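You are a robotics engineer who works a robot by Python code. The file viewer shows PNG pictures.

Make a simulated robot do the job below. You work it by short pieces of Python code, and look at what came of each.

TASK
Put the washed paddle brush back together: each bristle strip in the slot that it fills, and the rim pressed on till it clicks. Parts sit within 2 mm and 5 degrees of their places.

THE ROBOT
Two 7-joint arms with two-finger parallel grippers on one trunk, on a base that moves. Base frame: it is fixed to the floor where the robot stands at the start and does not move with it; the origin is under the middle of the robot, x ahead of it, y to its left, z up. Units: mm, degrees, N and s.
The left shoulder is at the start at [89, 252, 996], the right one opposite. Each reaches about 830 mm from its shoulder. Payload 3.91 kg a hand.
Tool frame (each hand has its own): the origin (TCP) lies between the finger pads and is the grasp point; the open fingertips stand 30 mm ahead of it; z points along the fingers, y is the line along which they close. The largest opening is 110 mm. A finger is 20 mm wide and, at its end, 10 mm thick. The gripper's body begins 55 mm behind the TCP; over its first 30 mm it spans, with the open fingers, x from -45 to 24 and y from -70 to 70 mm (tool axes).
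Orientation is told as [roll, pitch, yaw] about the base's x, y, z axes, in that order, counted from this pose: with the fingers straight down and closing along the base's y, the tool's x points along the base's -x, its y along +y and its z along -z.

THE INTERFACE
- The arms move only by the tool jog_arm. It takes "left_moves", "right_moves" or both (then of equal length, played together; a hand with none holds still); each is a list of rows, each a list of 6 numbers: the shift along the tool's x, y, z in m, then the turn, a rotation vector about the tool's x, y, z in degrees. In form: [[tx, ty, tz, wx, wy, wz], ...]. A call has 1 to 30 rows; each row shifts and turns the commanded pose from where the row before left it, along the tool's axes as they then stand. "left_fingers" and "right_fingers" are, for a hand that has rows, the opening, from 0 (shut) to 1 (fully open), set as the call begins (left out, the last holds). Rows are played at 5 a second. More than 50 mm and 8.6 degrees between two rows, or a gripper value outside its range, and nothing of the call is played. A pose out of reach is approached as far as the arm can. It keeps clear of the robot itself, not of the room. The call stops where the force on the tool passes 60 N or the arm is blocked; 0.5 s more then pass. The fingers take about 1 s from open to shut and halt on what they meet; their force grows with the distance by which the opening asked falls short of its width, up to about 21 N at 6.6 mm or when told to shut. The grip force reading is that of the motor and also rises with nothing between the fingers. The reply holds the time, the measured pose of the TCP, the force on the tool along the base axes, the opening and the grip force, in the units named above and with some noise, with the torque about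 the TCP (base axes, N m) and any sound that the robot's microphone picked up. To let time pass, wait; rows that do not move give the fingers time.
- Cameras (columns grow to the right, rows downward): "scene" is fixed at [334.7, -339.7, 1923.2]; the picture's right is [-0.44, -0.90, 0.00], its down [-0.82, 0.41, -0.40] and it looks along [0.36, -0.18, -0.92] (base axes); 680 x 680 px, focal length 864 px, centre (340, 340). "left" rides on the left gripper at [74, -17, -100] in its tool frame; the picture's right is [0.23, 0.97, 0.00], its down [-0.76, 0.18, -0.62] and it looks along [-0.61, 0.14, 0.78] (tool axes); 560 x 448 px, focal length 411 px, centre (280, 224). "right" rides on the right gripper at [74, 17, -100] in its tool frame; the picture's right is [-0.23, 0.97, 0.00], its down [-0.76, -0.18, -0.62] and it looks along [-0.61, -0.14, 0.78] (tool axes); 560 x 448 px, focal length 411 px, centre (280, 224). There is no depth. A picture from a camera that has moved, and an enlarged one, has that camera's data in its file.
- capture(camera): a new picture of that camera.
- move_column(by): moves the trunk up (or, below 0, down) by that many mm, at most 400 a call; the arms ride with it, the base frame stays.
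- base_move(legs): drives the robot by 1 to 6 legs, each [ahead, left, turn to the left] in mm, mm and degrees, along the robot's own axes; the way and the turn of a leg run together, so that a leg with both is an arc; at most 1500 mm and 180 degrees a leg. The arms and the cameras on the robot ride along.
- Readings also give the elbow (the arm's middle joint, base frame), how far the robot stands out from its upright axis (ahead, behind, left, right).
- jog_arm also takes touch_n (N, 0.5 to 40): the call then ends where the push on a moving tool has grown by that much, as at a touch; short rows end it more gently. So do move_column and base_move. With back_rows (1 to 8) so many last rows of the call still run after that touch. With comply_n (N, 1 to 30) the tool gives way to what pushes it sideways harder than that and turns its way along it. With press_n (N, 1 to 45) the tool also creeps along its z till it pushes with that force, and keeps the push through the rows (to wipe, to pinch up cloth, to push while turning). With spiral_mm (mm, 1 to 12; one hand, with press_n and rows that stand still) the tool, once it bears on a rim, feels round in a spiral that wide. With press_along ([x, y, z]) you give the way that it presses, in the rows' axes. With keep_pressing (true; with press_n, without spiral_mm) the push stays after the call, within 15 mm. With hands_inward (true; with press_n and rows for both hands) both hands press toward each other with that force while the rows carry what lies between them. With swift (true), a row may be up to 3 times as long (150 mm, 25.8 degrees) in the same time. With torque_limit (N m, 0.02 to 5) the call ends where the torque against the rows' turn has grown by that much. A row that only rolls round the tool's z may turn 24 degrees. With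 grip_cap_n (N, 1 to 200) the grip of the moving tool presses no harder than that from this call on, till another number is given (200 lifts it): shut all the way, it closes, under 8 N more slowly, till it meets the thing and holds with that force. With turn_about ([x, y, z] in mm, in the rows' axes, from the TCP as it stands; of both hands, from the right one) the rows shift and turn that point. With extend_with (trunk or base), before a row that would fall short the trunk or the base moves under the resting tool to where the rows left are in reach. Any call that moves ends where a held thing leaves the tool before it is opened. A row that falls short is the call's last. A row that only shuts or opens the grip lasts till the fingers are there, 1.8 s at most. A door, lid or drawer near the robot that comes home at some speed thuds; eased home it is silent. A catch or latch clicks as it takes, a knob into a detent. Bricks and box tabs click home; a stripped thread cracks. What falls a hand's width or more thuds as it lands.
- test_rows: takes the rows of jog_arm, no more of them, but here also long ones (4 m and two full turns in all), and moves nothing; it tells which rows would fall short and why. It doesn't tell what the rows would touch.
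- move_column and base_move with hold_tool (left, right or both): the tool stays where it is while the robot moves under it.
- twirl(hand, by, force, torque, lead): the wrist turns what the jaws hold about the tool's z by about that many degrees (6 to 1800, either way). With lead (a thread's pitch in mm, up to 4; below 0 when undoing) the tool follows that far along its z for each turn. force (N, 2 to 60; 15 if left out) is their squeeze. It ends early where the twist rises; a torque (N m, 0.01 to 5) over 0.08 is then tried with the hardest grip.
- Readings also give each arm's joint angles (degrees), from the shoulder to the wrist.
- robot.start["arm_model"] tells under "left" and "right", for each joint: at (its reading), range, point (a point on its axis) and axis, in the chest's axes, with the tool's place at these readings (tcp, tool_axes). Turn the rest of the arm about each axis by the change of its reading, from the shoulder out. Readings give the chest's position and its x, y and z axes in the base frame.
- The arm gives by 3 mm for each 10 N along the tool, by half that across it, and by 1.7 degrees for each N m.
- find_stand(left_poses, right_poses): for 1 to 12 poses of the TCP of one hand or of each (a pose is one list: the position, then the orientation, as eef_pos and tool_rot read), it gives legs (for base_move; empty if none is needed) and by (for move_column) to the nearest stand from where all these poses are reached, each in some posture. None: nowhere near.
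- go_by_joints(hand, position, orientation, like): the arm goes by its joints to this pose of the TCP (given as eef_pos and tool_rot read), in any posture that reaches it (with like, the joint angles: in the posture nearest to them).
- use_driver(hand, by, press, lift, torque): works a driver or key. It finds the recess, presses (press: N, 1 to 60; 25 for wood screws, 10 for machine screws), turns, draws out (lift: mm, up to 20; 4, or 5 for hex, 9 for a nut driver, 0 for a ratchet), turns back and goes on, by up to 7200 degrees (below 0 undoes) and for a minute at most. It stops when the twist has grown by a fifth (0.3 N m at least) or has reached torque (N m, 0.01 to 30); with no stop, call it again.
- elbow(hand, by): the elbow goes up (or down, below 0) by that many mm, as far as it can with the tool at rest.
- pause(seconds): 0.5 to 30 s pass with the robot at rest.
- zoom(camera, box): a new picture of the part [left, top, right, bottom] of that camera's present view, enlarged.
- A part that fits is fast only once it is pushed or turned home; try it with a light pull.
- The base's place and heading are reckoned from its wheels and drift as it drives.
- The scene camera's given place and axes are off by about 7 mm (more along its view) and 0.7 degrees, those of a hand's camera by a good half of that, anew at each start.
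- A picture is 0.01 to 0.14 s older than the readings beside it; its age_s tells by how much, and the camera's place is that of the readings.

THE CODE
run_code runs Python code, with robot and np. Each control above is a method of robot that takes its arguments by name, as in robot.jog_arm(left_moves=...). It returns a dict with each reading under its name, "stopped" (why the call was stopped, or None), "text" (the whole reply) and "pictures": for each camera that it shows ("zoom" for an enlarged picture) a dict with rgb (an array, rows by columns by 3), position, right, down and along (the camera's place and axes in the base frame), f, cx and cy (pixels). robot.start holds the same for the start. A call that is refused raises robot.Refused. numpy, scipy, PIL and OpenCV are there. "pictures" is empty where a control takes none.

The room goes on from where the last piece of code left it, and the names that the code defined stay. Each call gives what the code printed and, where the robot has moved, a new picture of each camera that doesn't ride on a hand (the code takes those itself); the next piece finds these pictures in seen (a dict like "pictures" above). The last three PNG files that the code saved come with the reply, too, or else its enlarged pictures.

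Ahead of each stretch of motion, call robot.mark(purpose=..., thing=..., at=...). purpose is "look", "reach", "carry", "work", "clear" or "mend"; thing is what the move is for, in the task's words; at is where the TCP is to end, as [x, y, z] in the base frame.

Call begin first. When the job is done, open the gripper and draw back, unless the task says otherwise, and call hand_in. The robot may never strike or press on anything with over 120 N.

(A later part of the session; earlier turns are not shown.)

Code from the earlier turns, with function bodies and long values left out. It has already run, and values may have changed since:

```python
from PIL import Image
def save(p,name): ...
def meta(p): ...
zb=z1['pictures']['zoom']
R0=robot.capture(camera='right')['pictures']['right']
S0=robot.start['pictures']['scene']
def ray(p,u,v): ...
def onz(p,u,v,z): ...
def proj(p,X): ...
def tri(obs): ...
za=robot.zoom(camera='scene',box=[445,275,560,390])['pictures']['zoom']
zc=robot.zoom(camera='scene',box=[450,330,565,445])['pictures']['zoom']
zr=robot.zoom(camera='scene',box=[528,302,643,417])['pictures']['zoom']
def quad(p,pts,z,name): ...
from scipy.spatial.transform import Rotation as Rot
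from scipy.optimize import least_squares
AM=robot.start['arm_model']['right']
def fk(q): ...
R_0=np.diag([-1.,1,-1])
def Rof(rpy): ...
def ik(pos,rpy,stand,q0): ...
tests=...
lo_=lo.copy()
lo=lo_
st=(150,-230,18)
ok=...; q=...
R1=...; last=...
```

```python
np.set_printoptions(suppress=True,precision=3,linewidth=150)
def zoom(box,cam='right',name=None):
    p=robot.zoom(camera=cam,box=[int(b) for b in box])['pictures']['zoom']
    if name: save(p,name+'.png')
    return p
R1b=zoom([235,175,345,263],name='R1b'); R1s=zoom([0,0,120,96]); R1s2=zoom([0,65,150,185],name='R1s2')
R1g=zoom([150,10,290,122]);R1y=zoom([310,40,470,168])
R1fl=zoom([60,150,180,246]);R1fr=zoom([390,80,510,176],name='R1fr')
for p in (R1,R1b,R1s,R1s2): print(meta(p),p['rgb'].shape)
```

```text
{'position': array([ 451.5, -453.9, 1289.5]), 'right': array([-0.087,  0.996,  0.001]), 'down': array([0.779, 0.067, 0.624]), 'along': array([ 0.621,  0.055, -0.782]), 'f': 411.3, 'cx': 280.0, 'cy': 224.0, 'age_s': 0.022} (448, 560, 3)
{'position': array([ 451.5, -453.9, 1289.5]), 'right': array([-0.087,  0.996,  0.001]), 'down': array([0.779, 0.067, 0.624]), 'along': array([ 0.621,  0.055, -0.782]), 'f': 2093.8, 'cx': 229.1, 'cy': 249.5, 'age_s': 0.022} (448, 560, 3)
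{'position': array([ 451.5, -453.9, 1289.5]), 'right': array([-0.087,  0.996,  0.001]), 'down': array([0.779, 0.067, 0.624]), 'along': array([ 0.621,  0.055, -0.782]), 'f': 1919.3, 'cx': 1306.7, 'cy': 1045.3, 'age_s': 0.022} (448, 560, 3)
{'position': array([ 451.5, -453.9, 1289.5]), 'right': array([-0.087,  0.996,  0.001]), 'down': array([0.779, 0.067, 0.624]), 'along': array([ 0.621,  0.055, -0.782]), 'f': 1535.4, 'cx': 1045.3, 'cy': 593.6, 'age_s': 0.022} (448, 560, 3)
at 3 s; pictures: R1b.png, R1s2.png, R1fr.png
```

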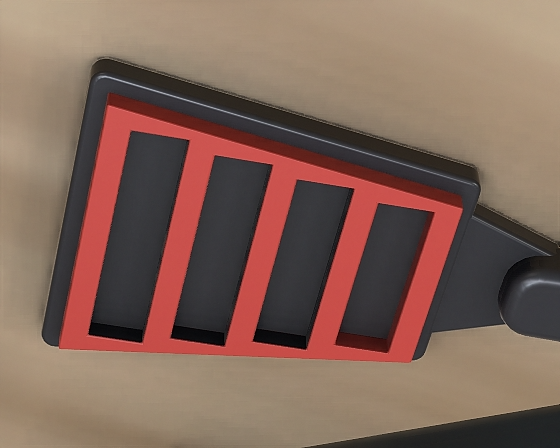

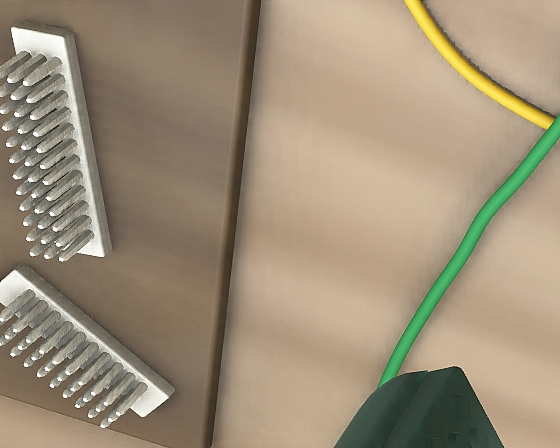

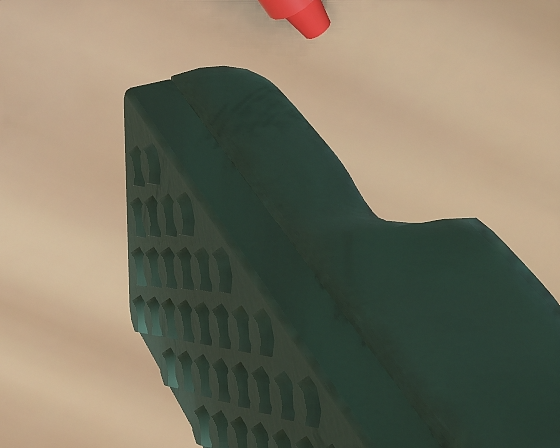

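```python
np.set_printoptions(suppress=True,precision=1,linewidth=150)
for a,b in [((404,194),(142,342)),((461,177),(89,335)),((544,414),(131,131)),((487,433),(189,140)),((164,309),(388,352)),((218,482),(434,212))]:
    print('slot',tri([(zb,*a),(R1b,*b)]))
for a,b in [((329,622),(65,36)),((208,354),(104,258)),((387,602),(10,27)),((74,191),(168,396)),((302,282),(18,272))]:
    print('strip',tri([(za,*a),(R1s2,*b)]))
Rt=Rof(last['right_tool_rot']);Pt=np.array(last['right_eef_pos'])
for s in (1,-1):
  for x in (10,-10):
    X=Pt+Rt@[x,55*s,30];print(s,x,proj(R1,X),proj(R1fr if s>0 else R1fl,X))
save(R1fl,'R1fl.png');save(R1s,'R1s.png')
```

```text
slot (array([ 806. , -440.1,  881.3]), [5.0, 5.0])
slot (array([ 801.9, -454.2,  885.1]), [4.6, 4.6])
slot (array([ 733.2, -446.5,  890. ]), [5.4, 5.4])
slot (array([ 736.6, -432.5,  886.5]), [5.8, 5.8])
slot (array([ 808.7, -374.5,  874. ]), [6.2, 6.2])
slot (array([ 760.9, -369. ,  873.6]), [6.9, 6.9])
strip (array([ 599.2, -692.4,  896.5]), [6.3, 6.3])
strip (array([ 662.8, -700. ,  898. ]), [4.7, 4.7])
strip (array([ 598.6, -706.9,  894.3]), [6.6, 6.6])
strip (array([ 709.3, -694.3,  896.7]), [3.1, 3.1])
strip (array([ 671. , -728.6,  893.4]), [5.6, 5.6])
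1 10 [432.2 104.1] [197.  112.4]
1 -10 [432.5 157.1] [198.1 360. ]
-1 10 [120.7 171.1] [283.4  98.3]
-1 -10 [144.4 214. ] [393.7 298.5]
at 3 s; pictures: R1fl.png, R1s.png
```

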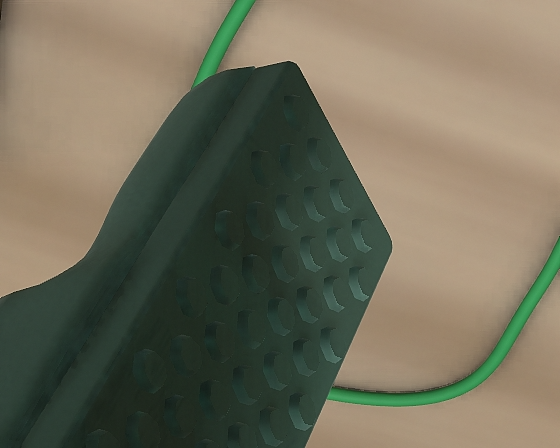

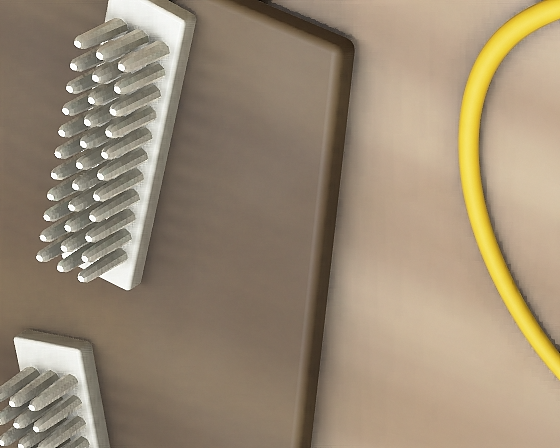

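```python
from scipy.spatial.transform import Slerp
cmdP=np.array(last['right_eef_pos'],float);cmdR=Rof(last['right_tool_rot'])
def rows_from(Ps,Rs,P0,R0):
    rows=[]
    for P,R in zip(Ps,Rs):
        rows.append([float(x) for x in np.r_[R0.T@(P-P0)/1000,np.degrees(Rot.from_matrix(R0.T@R).as_rotvec())]]);P0,R0=P,R
    return rows
def path(P,rpy,via=(),step=42,astep=8.0,rot_span=(0,1),nmin=2):
    # Bezier from the commanded pose through control points, eased
    P=np.array(P,float);R=Rof(rpy) if np.ndim(rpy)==1 else rpy
    cps=np.array([cmdP]+[np.array(v,float) for v in via]+[P])
    from scipy.special import comb
    u=np.linspace(0,1,400);k=len(cps)-1
    cur=sum(comb(k,i)*((1-u)**(k-i)*u**i)[:,None]*cps[i] for i in range(k+1))
    s=np.r_[0,np.cumsum(np.linalg.norm(np.diff(cur,axis=0),axis=1))]+u*1e-6
    sl=Slerp([0,1],Rot.from_matrix([cmdR,R]))
    for n in range(nmin,31):
        t=(np.arange(n)+.5)/n;w=np.minimum(1,np.minimum(t,1-t)/0.2+0.15);f=np.cumsum(w)/w.sum()
        Ps=np.stack([np.interp(f*s[-1],s,cur[:,i]) for i in range(3)],1)
        Rs=sl(np.clip((f-rot_span[0])/(rot_span[1]-rot_span[0]),0,1)).as_matrix()
        rows=rows_from(Ps,Rs,cmdP,cmdR);a=np.array(rows)
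        if np.linalg.norm(a[:,:3],axis=1).max()*1000<=step and np.linalg.norm(a[:,3:],axis=1).max()<=astep: return rows,P,R
    raise ValueError('too long')
def brief(r):
    print('stopped',r['stopped'])
    print('\n'.join(l for l in r['text'].split('\n') if not l.startswith(('left_','chest axes','stands','trunk'))))
def go(P,rpy,via=(),width=None,step=42,astep=8.0,rot_span=(0,1),nmin=2,still=0,test=False,**kw):
    global cmdP,cmdR,last
    rows,P,R=path(P,rpy,via,step,astep,rot_span,nmin)
    if test:
        t=robot.test_rows(right_moves=rows);print(len(rows),t['text']);return t
    if width is not None: kw['right_fingers']=width/110
    r=robot.jog_arm(right_moves=rows+[[0.]*6]*still,**kw);last=r
    if r['stopped']: cmdP=np.array(r['right_eef_pos'],float);cmdR=Rof(r['right_tool_rot'])
    else: cmdP,cmdR=P,R
    print('cmd',cmdP);brief(r);return r
t=go([628,-705,1015],[0,0,-97],via=[[620,-690,1130]],test=True);print({k:v for k,v in t.items() if k!='pictures'})
```

```text
17 every row is in reach
{'stopped': None, 'text': 'every row is in reach', 'every row is in reach': ''}
at 3 s; pictures: scene
```

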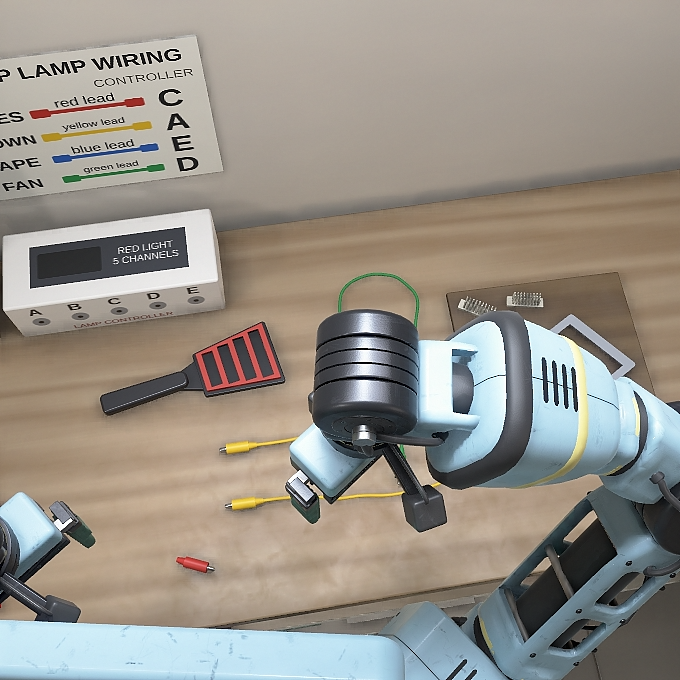

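```python
robot.mark(purpose='reach',thing='longest bristle strip',at=[628,-705,1015])
go([628,-705,1015],[0,0,-97],via=[[620,-690,1130]],width=78)
def cap(name=None):
    p=robot.capture(camera='right')['pictures']['right']
    if name: save(p,name+'.png')
    return p
R2=cap('R2');print(meta(R2));r2=last
```

```text
cmd [ 628. -705. 1015.]
stopped None
clock: 7.1
right_eef_pos: [628.7, -705.2, 1016.3]
right_tool_rot: [-0.1, -0.1, -97.0]
right_contact_force: [0.1, 0.1, 1.0]
right_moment: [-0.02, 0.01, -0.01]
right_width: 78.1
right_gripper_force: 0.0
right_joint angles: [67.4, 129.1, -29.5, 99.7, -56.5, 92.2, -74.9]
right_elbow: [321.1, -720.6, 1179.7]
right joints allow a turn about the tool's z of: [260.0, -100.0]
robot x, y, heading: [151.4, -235.2, 18.2]
chest position: [221.3, -209.4, 1006.8]
{'position': array([ 655.1, -632.7, 1115.8]), 'right': array([ 0.9, -0.3, -0. ]), 'down': array([-0.3, -0.7,  0.6]), 'along': array([-0.2, -0.6, -0.8]), 'f': 411.3, 'cx': 280.0, 'cy': 224.0, 'age_s': 0.032}
at 7 s; pictures: scene, R2.png
```

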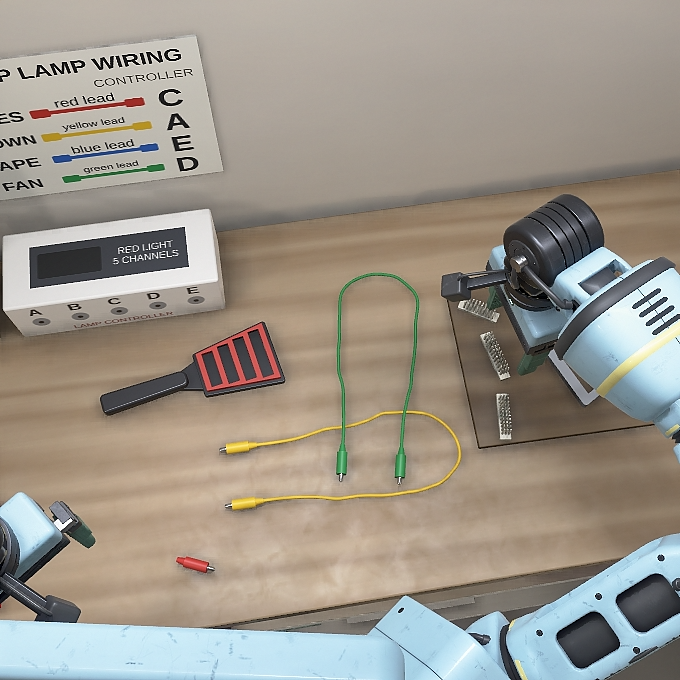

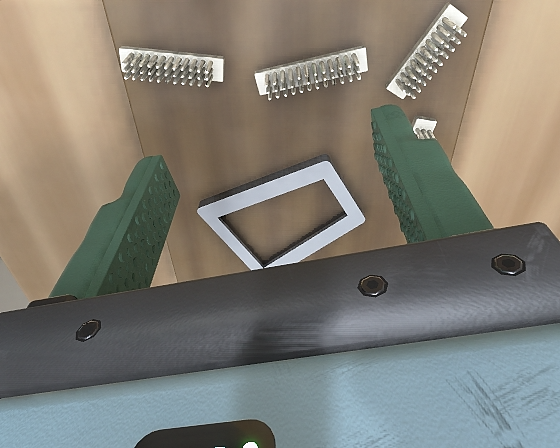

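```python
from PIL import ImageDraw
import cv2
def big(p,name,s=2,marks=None,gamma=1.0):
    im=Image.fromarray((255*(p['rgb']/255.)**gamma).astype(np.uint8)).resize((p['rgb'].shape[1]*s,p['rgb'].shape[0]*s),Image.BICUBIC)
    d=ImageDraw.Draw(im)
    if marks is not None:
        for poly in marks:
            poly=np.atleast_2d(poly)*s
            if len(poly)==1: u,v=poly[0];d.line([u-4,v,u+4,v],fill=(255,0,255));d.line([u,v-4,u,v+4],fill=(255,0,255))
            else: d.line([tuple(x) for x in poly]+[tuple(poly[0])],fill=(0,255,255))
    im.save(name+'.png')
R2D=zoom([248,22,378,126]);R2C=zoom([108,15,238,119]);R2B=zoom([365,0,495,104])
R2r=zoom([190,140,375,288]);R2fl=zoom([100,140,220,236]);R2fr=zoom([345,90,465,186])
big(R2D,'R2D');big(R2C,'R2C');big(R2B,'R2B')
```

```text
at 7 s; pictures: R2D.png, R2C.png, R2B.png
```

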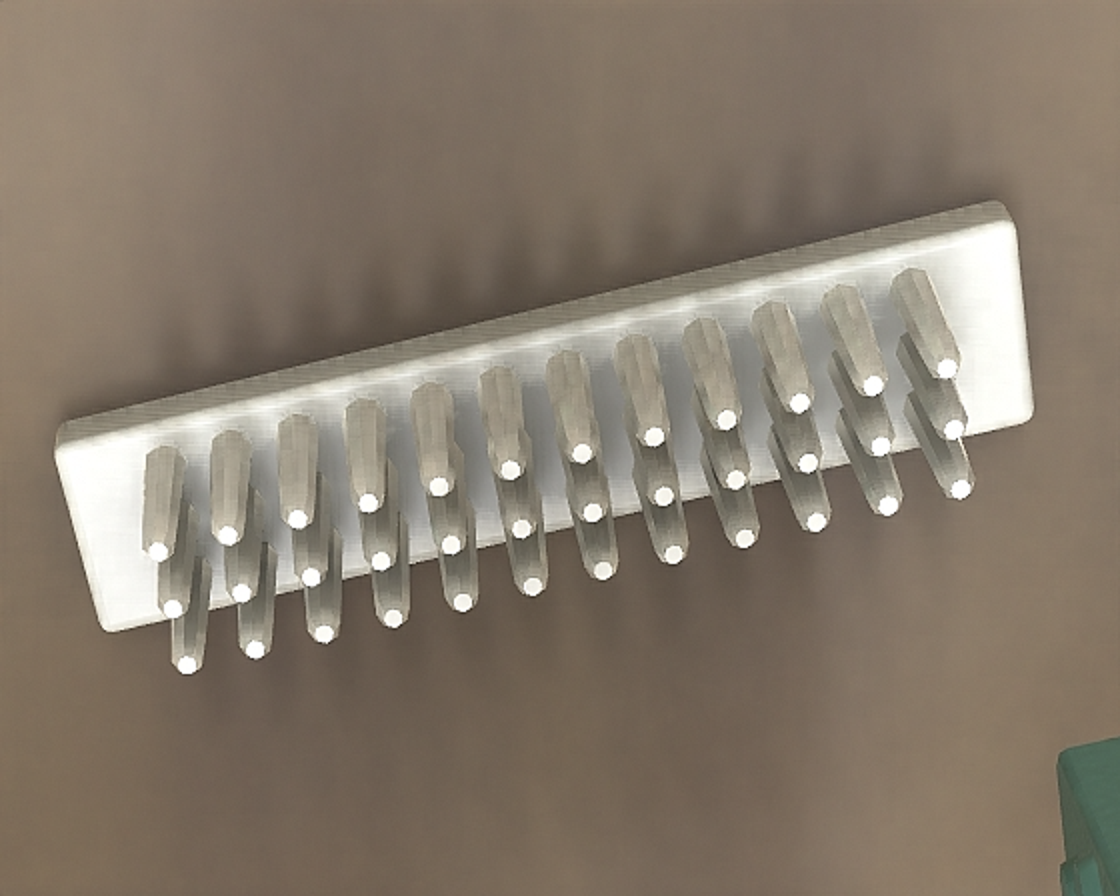

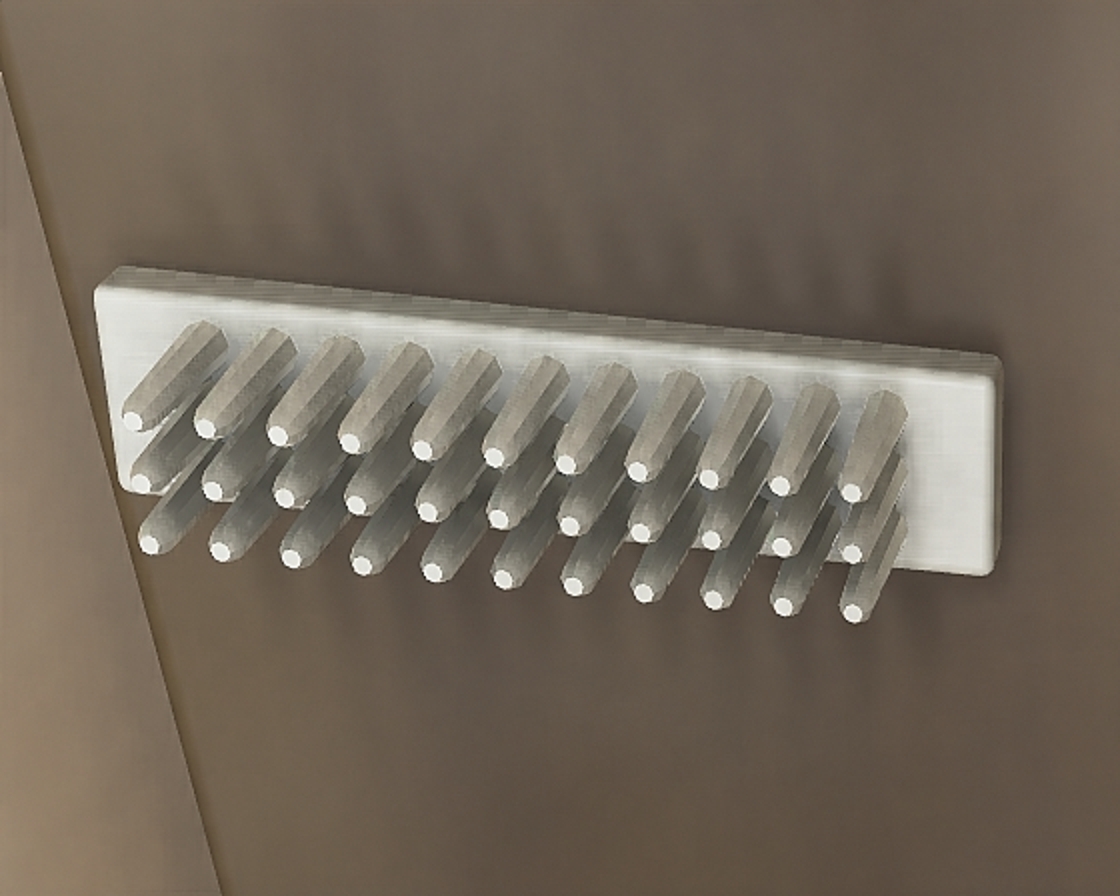

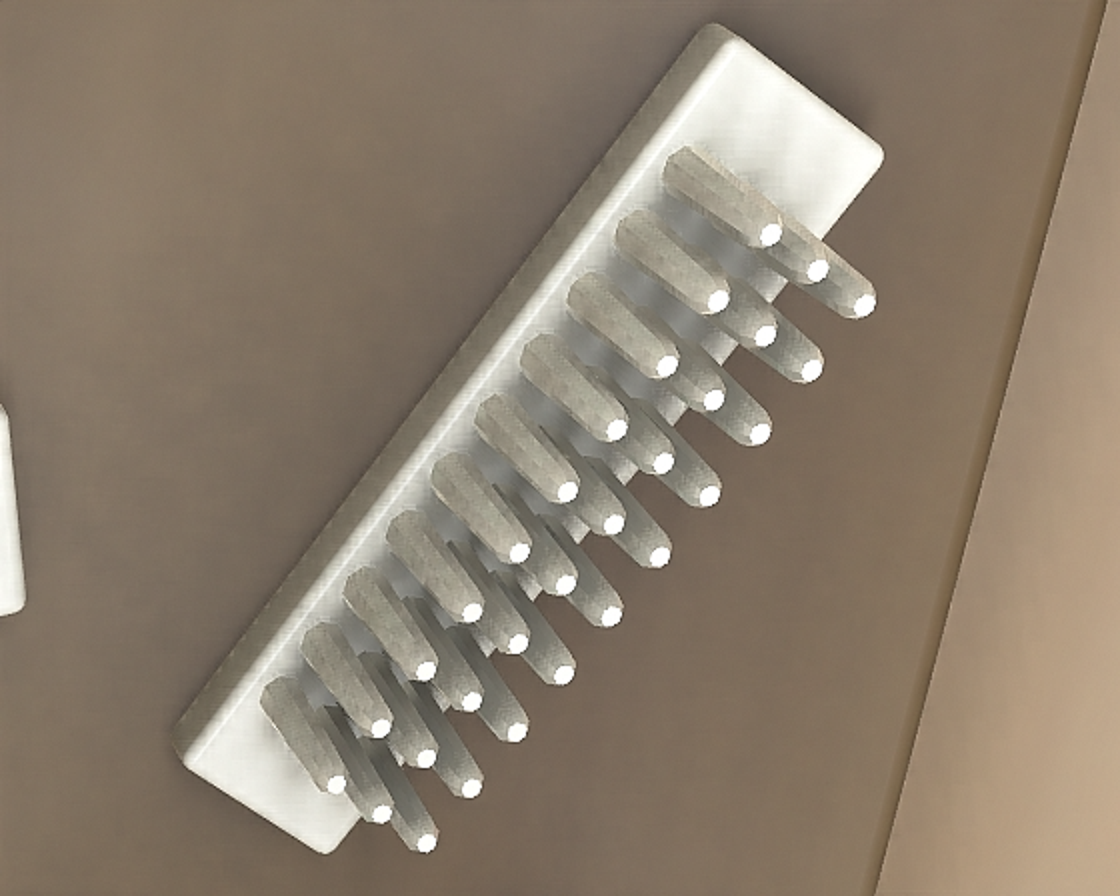

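```python
def mosaic(ps,name,gamma=1.0,cols=2):
    ims=[(255*(p['rgb']/255.)**gamma).astype(np.uint8) for p in ps]
    Image.fromarray(np.vstack([np.hstack(ims[i:i+cols]) for i in range(0,len(ims),cols)])).save(name+'.png')
mosaic([R1fl,R1fr,R2fl,R2fr],'fing',0.7)
big(R1s,'R1s');big(R1s2,'R1s2')
```

```text
at 7 s; pictures: fing.png, R1s.png, R1s2.png
```

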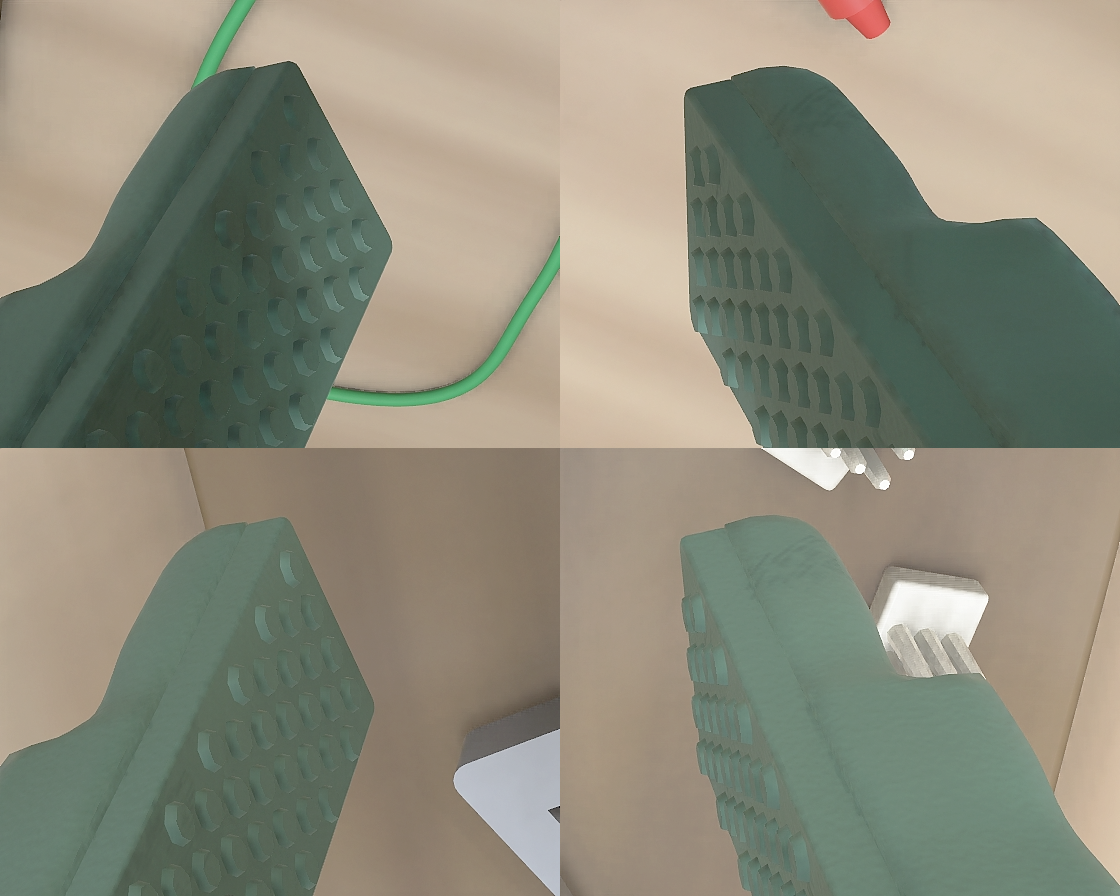

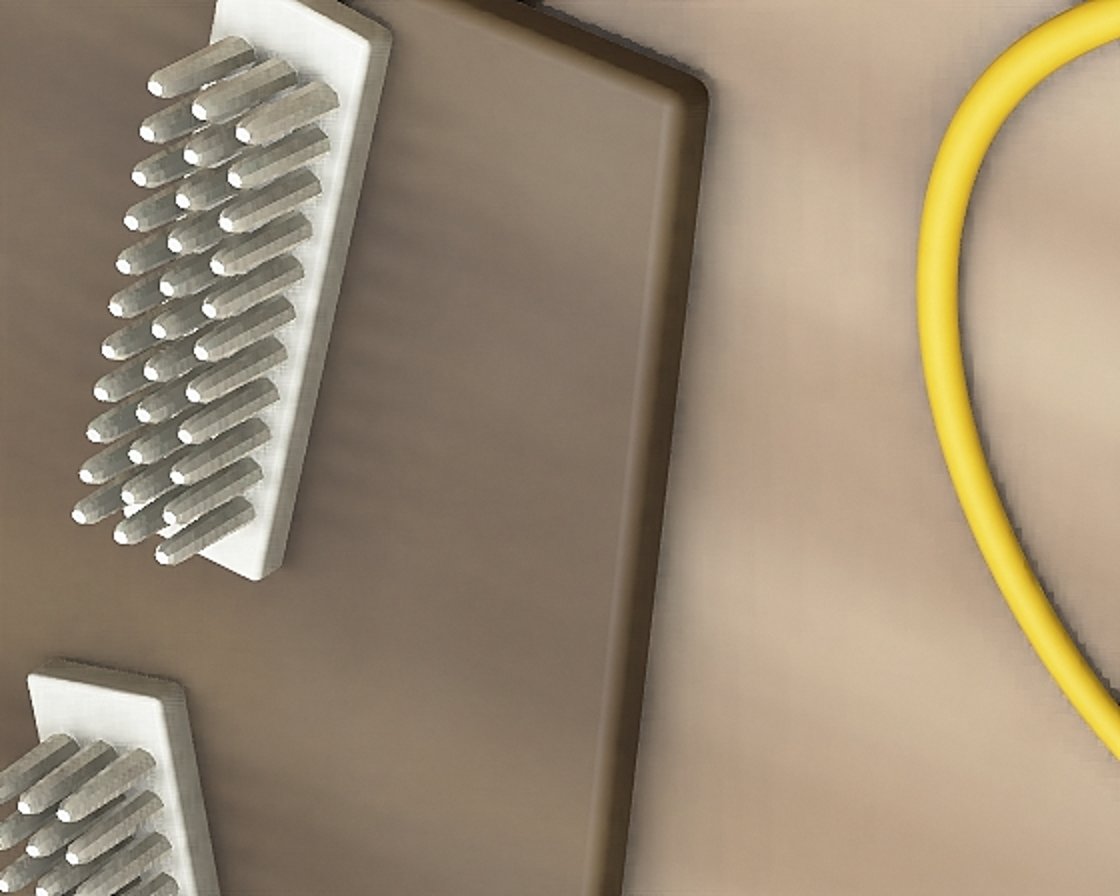

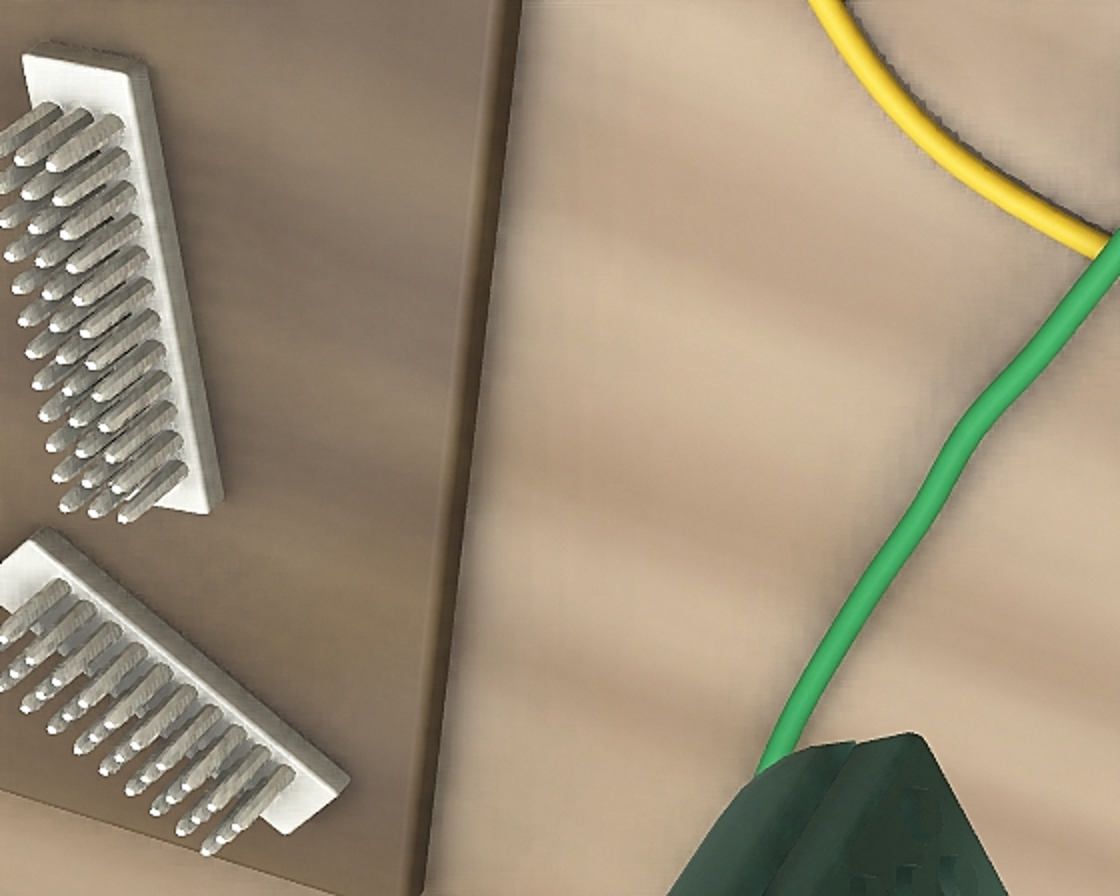

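```python
big(za,'za');big(zc,'zc');big(R2r,'R2r')
```

```text
at 7 s; pictures: za.png, zc.png, R2r.png
```

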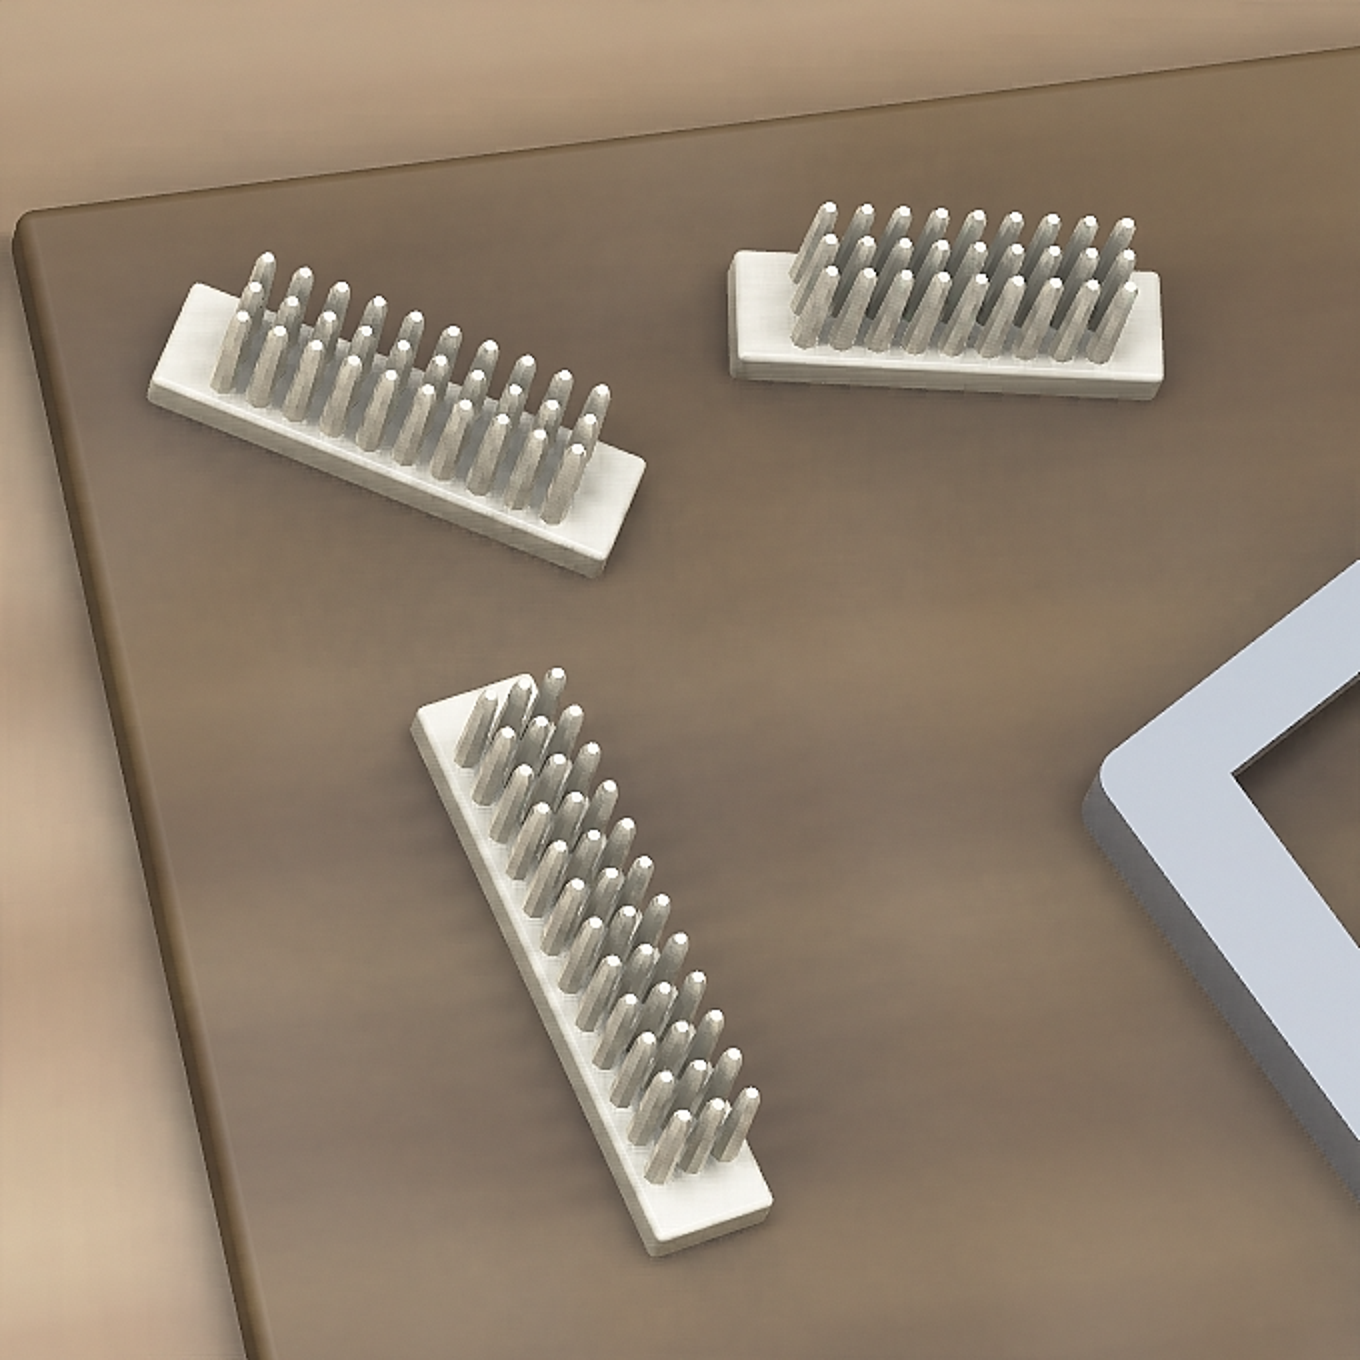

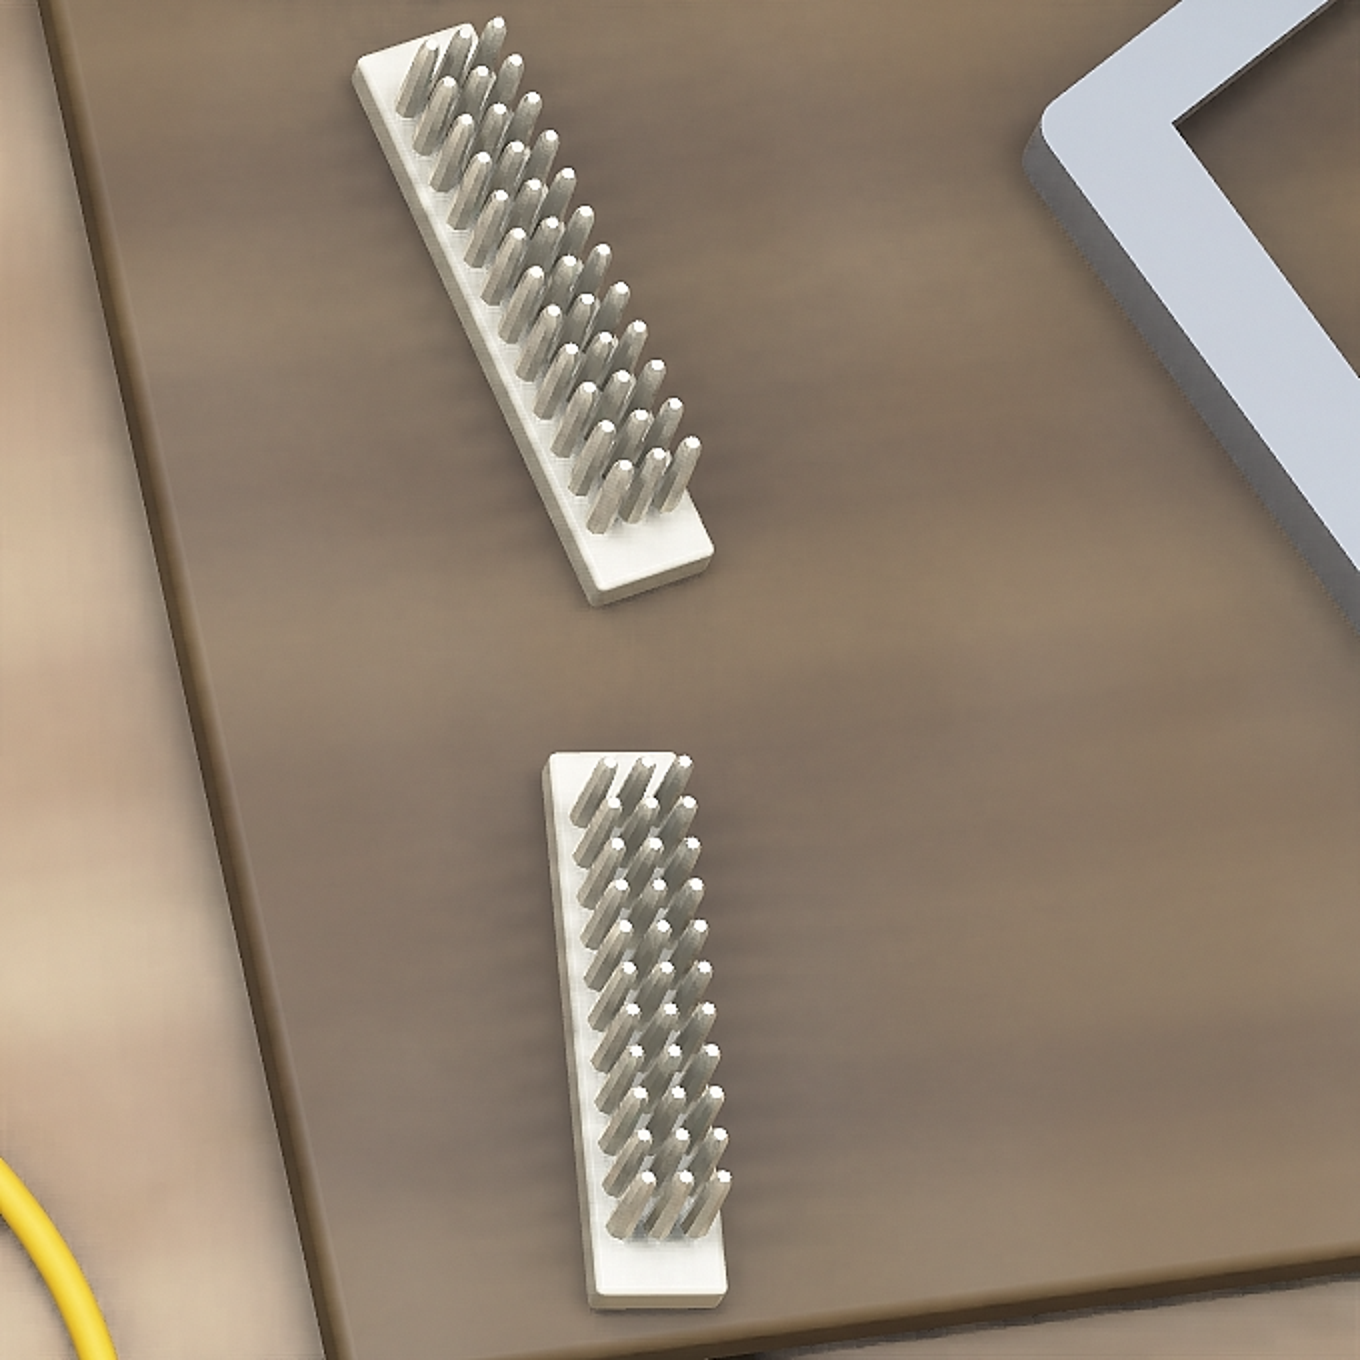

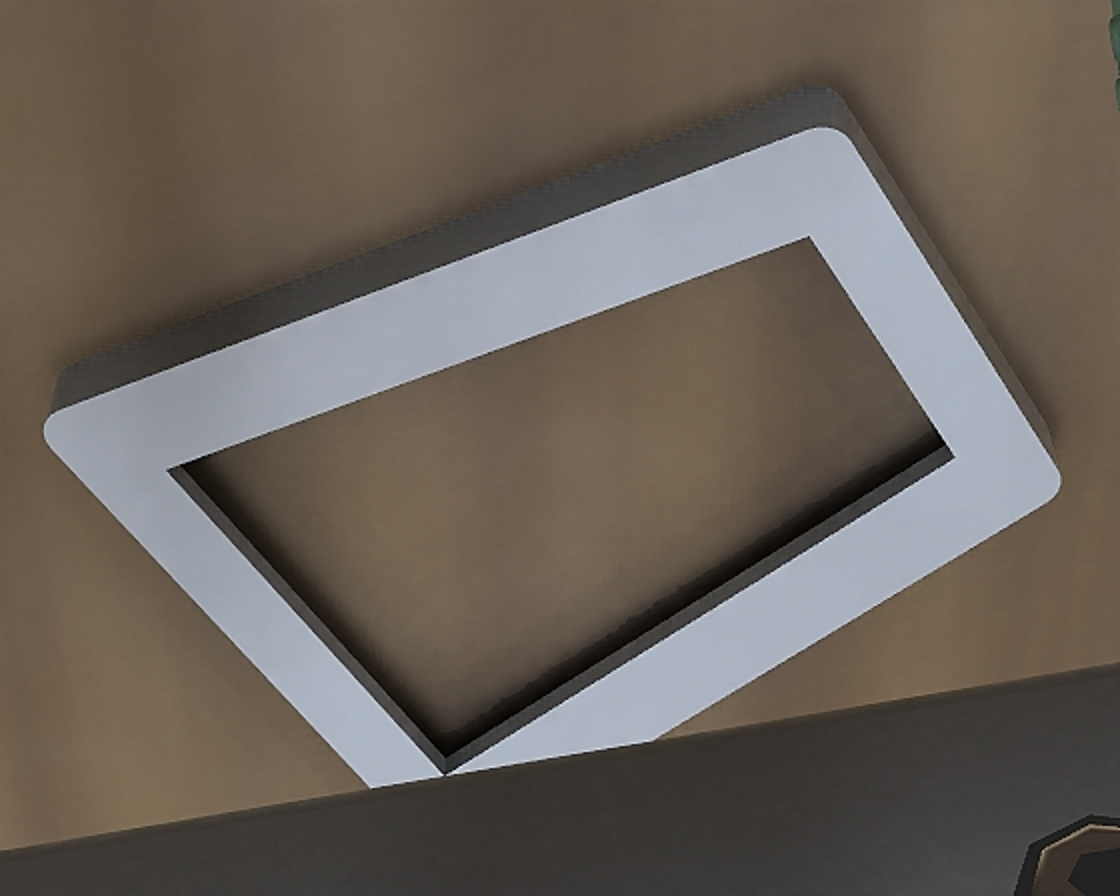

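```python
def ortho(M):
    U,_,V=np.linalg.svd(M);return U@V
def camR(p): return ortho(np.array([p['right'],p['down'],p['along']]).T)
# nominal camera in tool
CT=np.array([74,17,-100.]);CRt=ortho(Rof(r2['right_tool_rot']).T@camR(R2)+Rof([0,-0.1,18.2]).T@camR(R1)+Rof(robot.start['right_tool_rot']).T@camR(R0))
print(np.round(CRt.T,4).tolist())
for p,P in((R2,r2['right_eef_pos']),(R1,[526.4,-449.1,1191.0]),(R0,robot.start['right_eef_pos'])):
    print(np.round((camR(p)@CRt.T).T@(p['position']-P),2).tolist())
OBS=[]
def add(view,p,s,d,sig=0.6):
    for k,(u,v) in d.items(): OBS.append((view,p,k,u/s,v/s,sig))
add('R2',R2D,2,dict(Dnp=(158,550),Dnm=(187,664),Dfp=(946,369),Dfm=(959,489)))
add('R2',R2C,2,dict(Cnp=(132,421),Cnm=(149,545),Cfp=(851,492),Cfm=(852,613)))
add('R2',R2B,2,dict(Bnp=(336,784),Bnm=(425,843),Bfp=(770,234),Bfm=(864,306)))
add('S',za,2,dict(Dfp=(491,693),Dfm=(558,672),Dnp=(683,1115),Dnm=(752,1092),Bfp=(243,316),Bfm=(268,257),Bnp=(578,449),Bnm=(603,388),Afp=(832,271),Afm=(830,206),Anp=(1131,287),Anm=(1129,222)))
add('S',zc,2,dict(Cfp=(611,762),Cfm=(685,761),Cnp=(648,1177),Cnm=(724,1176)))
add('R1',R1s,2,dict(Cnp=(243,134),Cnm=(154,88),Cfp=(162,557),Cfm=(78,516),Dnp=(63,815)))
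add('R1',R1s2,2,dict(Dfp=(122,519),Dfm=(64,508),Bfm=(205,851)))
add('R2',R2r,2,dict(Rwp=(167,470),Rnp=(809,236),Rnm=(956,458),Rwm=(444,777)))
add('S',zr,1,dict(Rnm=(248,130),Rwm=(562,376),Rwp=(357,542),Rnp=(125,227)),0.8)
add('S',zb,1,dict(s1fp=(164,309),s1fm=(221,291),s1nm=(276,463),s1np=(218,482),s4fp=(404,194),s4fm=(461,177),s4nm=(544,414),s4np=(487,433)),0.8)
add('R1',R1b,1,dict(s4fp=(142,342),s4fm=(89,335),s4nm=(131,131),s4np=(189,140),s1fp=(388,352),s1np=(434,212),s1nm=(377,203),s1fm=(334,345)),0.8)
FOBS=[(R1fl,110,-1,1,293,59),(R1fl,110,-1,-1,393,245),(R2fl,78,-1,1,287,67),(R2fl,78,-1,-1,375,259),(R1fr,110,1,1,123.5,89),(R2fr,78,1,1,119.5,88)]
def corr(p,x,dv=None):
    R=camR(p);pos=p['position']+R@x[:3];R=R@Rot.from_rotvec(np.radians(x[3:6])).as_matrix()
    if dv is not None: pos=pos+dv[:3];R=Rot.from_rotvec(np.radians(dv[3:])).as_matrix()@R
    return dict(p,position=pos,right=R[:,0],down=R[:,1],along=R[:,2])
def intool(p): return dict(p,position=CT,right=CRt[:,0],down=CRt[:,1],along=CRt[:,2])
def grp(k): return 'tip' if k[0] in 'ABCD' else k[0]
def bundle(usef=True,verbose=True):
    global HX,SX,PT,ZG,DV
    names=sorted({o[2] for o in OBS});gs=sorted({grp(k) for k in names});views=sorted({o[0] for o in OBS}-{'S'})
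    init={o[2]:onz(o[1],o[3],o[4],895)[:2] for o in OBS}
    x0=np.r_[np.zeros(12),10,0.3,[895]*len(gs),np.zeros(6*len(views)),np.concatenate([init[k] for k in names])]
    def un(x):
        z=dict(zip(gs,x[14:14+len(gs)]));i=14+len(gs)
        dv={v:x[i+6*j:i+6*j+6] for j,v in enumerate(views)};i+=6*len(views)
        return x[:6],x[6:12],z,dv,{k:np.r_[x[i+2*j:i+2*j+2],z[grp(k)]] for j,k in enumerate(names)}
    def f(x):
        h,s,z,dv,pt=un(x);r=[];c={}
        for v,p,k,u,w,sig in OBS:
            if id(p) not in c: c[id(p)]=corr(p,s) if v=='S' else corr(p,h,dv[v])
            r+=list((proj(c[id(p)],pt[k])-[u,w])/sig)
        for p,w,sy,sx,u,v in FOBS:
            r+=list((proj(corr(intool(p),h),[sx*x[12],sy*(w/2+x[13]),30])-[u,v])/(1.5 if usef else 1e4))
        r+=list(h/[3,3,3,.4,.4,.4])+list(s/[8,8,12,.7,.7,.8])+[(x[12]-10)/.5,(x[13]-.3)/.5]
        for v in views: r+=list(dv[v]/[.2,.2,.2,.05,.05,.05])
        return np.array(r)
    so=least_squares(f,x0);HX,SX,ZG,DV,PT=un(so.x)
    sd=np.sqrt(np.diag(np.linalg.inv(so.jac.T@so.jac)))
    with np.printoptions(precision=2):
        print('rms',np.sqrt(np.mean(so.fun**2)).round(2),'max',np.abs(so.fun).max().round(1),'hand',HX,'sd',sd[:6],'in tool',CRt@HX[:3]);print('scene',SX,'fing',so.x[12:14],{k:round(v,2) for k,v in ZG.items()},sd[14:14+len(gs)])
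        if verbose: print(DV)
def strip(n):
    P=np.array([PT[n+k] for k in('np','nm','fp','fm')]);d=P[2:].mean(0)-P[:2].mean(0)
    return P.mean(0),round(np.degrees(np.arctan2(d[1],d[0])),2),round(np.linalg.norm(d),2),round(np.linalg.norm(P[0]+P[2]-P[1]-P[3])/2,2)
for uf in (False,True):
    bundle(uf)
    for n in ['A','B','C','D','s1','s4']: print(n,strip(n))
```

```text
[[-0.2276, 0.9738, -0.0009], [-0.7619, -0.1787, -0.6226], [-0.6064, -0.141, 0.7826]]
[75.08, 17.14, -99.61]
[72.54, 18.77, -98.59]
[72.89, 19.12, -99.71]
rms 0.44 max 2.2 hand [ 4.22  0.01 -1.84  0.16 -0.03 -0.14] sd [1.12 2.01 2.39 0.1  0.22 0.27] in tool [ 0.15  4.36 -1.45]
scene [-7.88 -0.89 26.05  0.45  0.26 -0.25] fing [10.   0.3] {'R': np.float64(870.18), 's': np.float64(865.22), 'tip': np.float64(883.13)} [3.2  4.1  3.17]
{'R1': array([-0.01,  0.01,  0.01,  0.  , -0.01, -0.02]), 'R2': array([ 0.01, -0.01, -0.  ,  0.01,  0.  ,  0.02])}
A (array([ 698. , -792.6,  883.1]), np.float64(60.54), np.float64(33.28), np.float64(8.13))
B (array([ 713.9, -730. ,  883.1]), np.float64(39.47), np.float64(39.61), np.float64(7.99))
C (array([ 571.3, -684.5,  883.1]), np.float64(-25.65), np.float64(46.07), np.float64(8.0))
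D (array([ 648. , -716.7,  883.1]), np.float64(-6.94), np.float64(52.45), np.float64(7.96))
s1 (array([ 792.9, -379.1,  865.2]), np.float64(-6.49), np.float64(48.61), np.float64(14.83))
s4 (array([ 785.6, -444.3,  865.2]), np.float64(-6.36), np.float64(68.14), np.float64(14.67))
rms 0.51 max 2.6 hand [ 4.96  5.07 -7.66  0.16 -0.13 -0.07] sd [0.25 0.22 0.69 0.09 0.08 0.06] in tool [-0.34  5.   -9.16]
scene [-8.42 -3.37 17.5   0.5   0.29 -0.16] fing [9.7  0.58] {'R': np.float64(877.38), 's': np.float64(871.91), 'tip': np.float64(890.22)} [0.89 1.95 0.68]
{'R1': array([-0.01, -0.02,  0.03, -0.01, -0.01, -0.02]), 'R2': array([ 0.01,  0.02, -0.02,  0.01, -0.01,  0.01])}
A (array([ 698.2, -793.5,  890.2]), np.float64(60.43), np.float64(33.35), np.float64(8.15))
B (array([ 714.3, -730.9,  890.2]), np.float64(39.35), np.float64(39.7), np.float64(8.01))
C (array([ 571.4, -684.9,  890.2]), np.float64(-25.77), np.float64(46.19), np.float64(8.02))
D (array([ 648.2, -717.4,  890.2]), np.float64(-7.05), np.float64(52.58), np.float64(7.97))
s1 (array([ 794.2, -379.3,  871.9]), np.float64(-6.59), np.float64(48.75), np.float64(14.86))
s4 (array([ 786.8, -444.7,  871.9]), np.float64(-6.46), np.float64(68.34), np.float64(14.71))
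at 7 s; pictures: none, as the robot has not moved
```

```python
import time
def campose(p):
    R=camR(p)@CRt.T
    return p['position']-R@CT, Rot.from_matrix(R@R_0.T).as_euler('xyz',degrees=True)
np.set_printoptions(suppress=True,precision=2,linewidth=150)
for i in range(3):
    print(campose(cap()))
for i in range(5):
    r=robot.pause(seconds=0.5);print(r['clock'],r['right_eef_pos'],r['right_tool_rot'],r['right_width'],r['right_contact_force'],campose(cap()))
```

```text
(array([ 628.97, -704.14, 1015.91]), array([ -0.13,  -0.06, -97.  ]))
(array([ 628.97, -704.14, 1015.91]), array([ -0.13,  -0.06, -97.  ]))
(array([ 628.97, -704.14, 1015.91]), array([ -0.13,  -0.06, -97.  ]))
7.6 [628.6, -705.1, 1016.6] [-0.1, -0.1, -96.9] 78.1 [1.3, 0.2, 0.9] (array([ 628.9 , -703.99, 1016.11]), array([ -0.1 ,  -0.06, -96.95]))
8.1 [628.7, -705.1, 1016.6] [-0.1, -0.1, -96.9] 78.1 [0.6, 0.6, -0.6] (array([ 628.9 , -704.1 , 1016.21]), array([ -0.09,  -0.07, -96.95]))
8.6 [628.7, -705.1, 1016.6] [-0.1, -0.1, -96.9] 78.1 [-0.7, -0.9, -0.8] (array([ 628.99, -704.1 , 1016.12]), array([ -0.1 ,  -0.07, -96.94]))
9.2 [628.7, -705.1, 1016.6] [-0.1, -0.1, -96.9] 78.1 [-0.3, -0.4, -0.1] (array([ 628.99, -704.1 , 1016.12]), array([ -0.1 ,  -0.07, -96.94]))
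9.7 [628.7, -705.1, 1016.6] [-0.1, -0.1, -96.9] 78.1 [-0.3, 0.5, -0.8] (array([ 629.  , -704.09, 1016.11]), array([ -0.1 ,  -0.06, -96.94]))
at 10 s; pictures: scene
```

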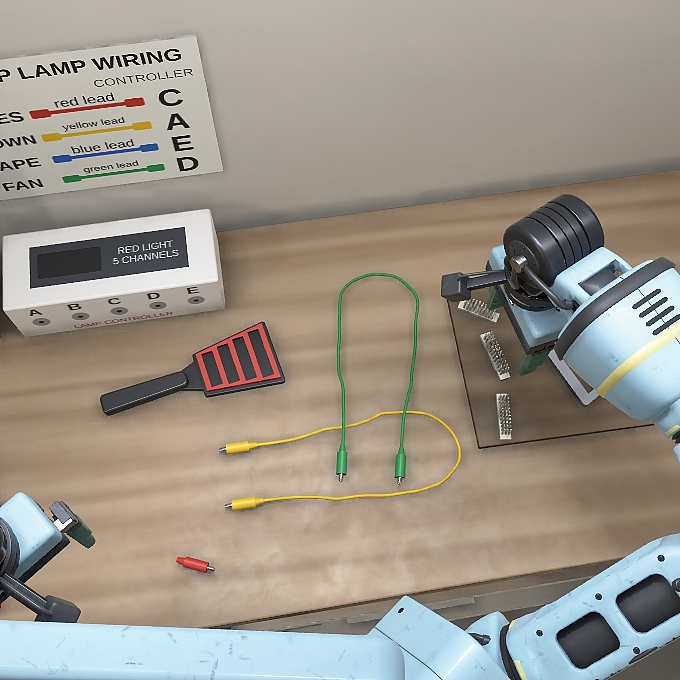

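```python
def Rz(a): return Rot.from_euler('z',a,degrees=True).as_matrix()
c,a,_,_=strip('D');pD=corr(R2D,HX,DV['R2'])
def f(x):
    L,W,zt,zb_=x;r=[]
    for (sx,sy,z),uv in [((-1,1,zt),(53,448)),((1,1,zt),(1016,216)),((1,-1,zt),(1035,420)),((-1,-1,zt),(104,634)),((-1,1,zb_),(56,421)),((1,1,zb_),(1006,196))]:
        r+=list(proj(pD,c+Rz(a)@[sx*L/2,sy*W/2,z])-np.array(uv)/2)
    return r
s=least_squares(f,[67,14,-12,-16]);print(s.x,s.fun)
pr=corr(R2r,HX,DV['R2'])
for k in('Rwp','Rwm','Rnp','Rnm'):print(k,PT[k])
X=onz(pr,440/2,265/2,ZG['R'])
for h in (6,7,8,9,10): print(h,2*proj(pr,X-[0,0,h]))
Sc=corr(S0,SX)
print('box',onz(Sc,224,308,862),onz(Sc,18,336,862))
for h in (50,60,70,80): print(h,proj(Sc,onz(Sc,224,308,862)+[0,0,h]))
```

```text
[ 67.6   13.89 -17.35 -22.48] [-0.87 -1.1  -0.39  0.89  0.11  0.37 -1.06 -0.16 -0.46  0.37 -1.36  0.26]
Rwp [ 549.1  -795.62  877.38]
Rwm [ 561.98 -857.25  877.38]
Rnp [ 634.47 -790.09  877.38]
Rnm [ 642.53 -827.5   877.38]
6 [441.84 237.69]
7 [442.14 233.22]
8 [442.44 228.77]
9 [442.73 224.35]
10 [443.03 219.95]
box [ 872.75 -428.53  862.  ] [ 954.89 -167.29  862.  ]
50 [219.48 291.01]
60 [218.53 287.44]
70 [217.57 283.81]
80 [216.59 280.13]
at 10 s; pictures: none, as the robot has not moved
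```

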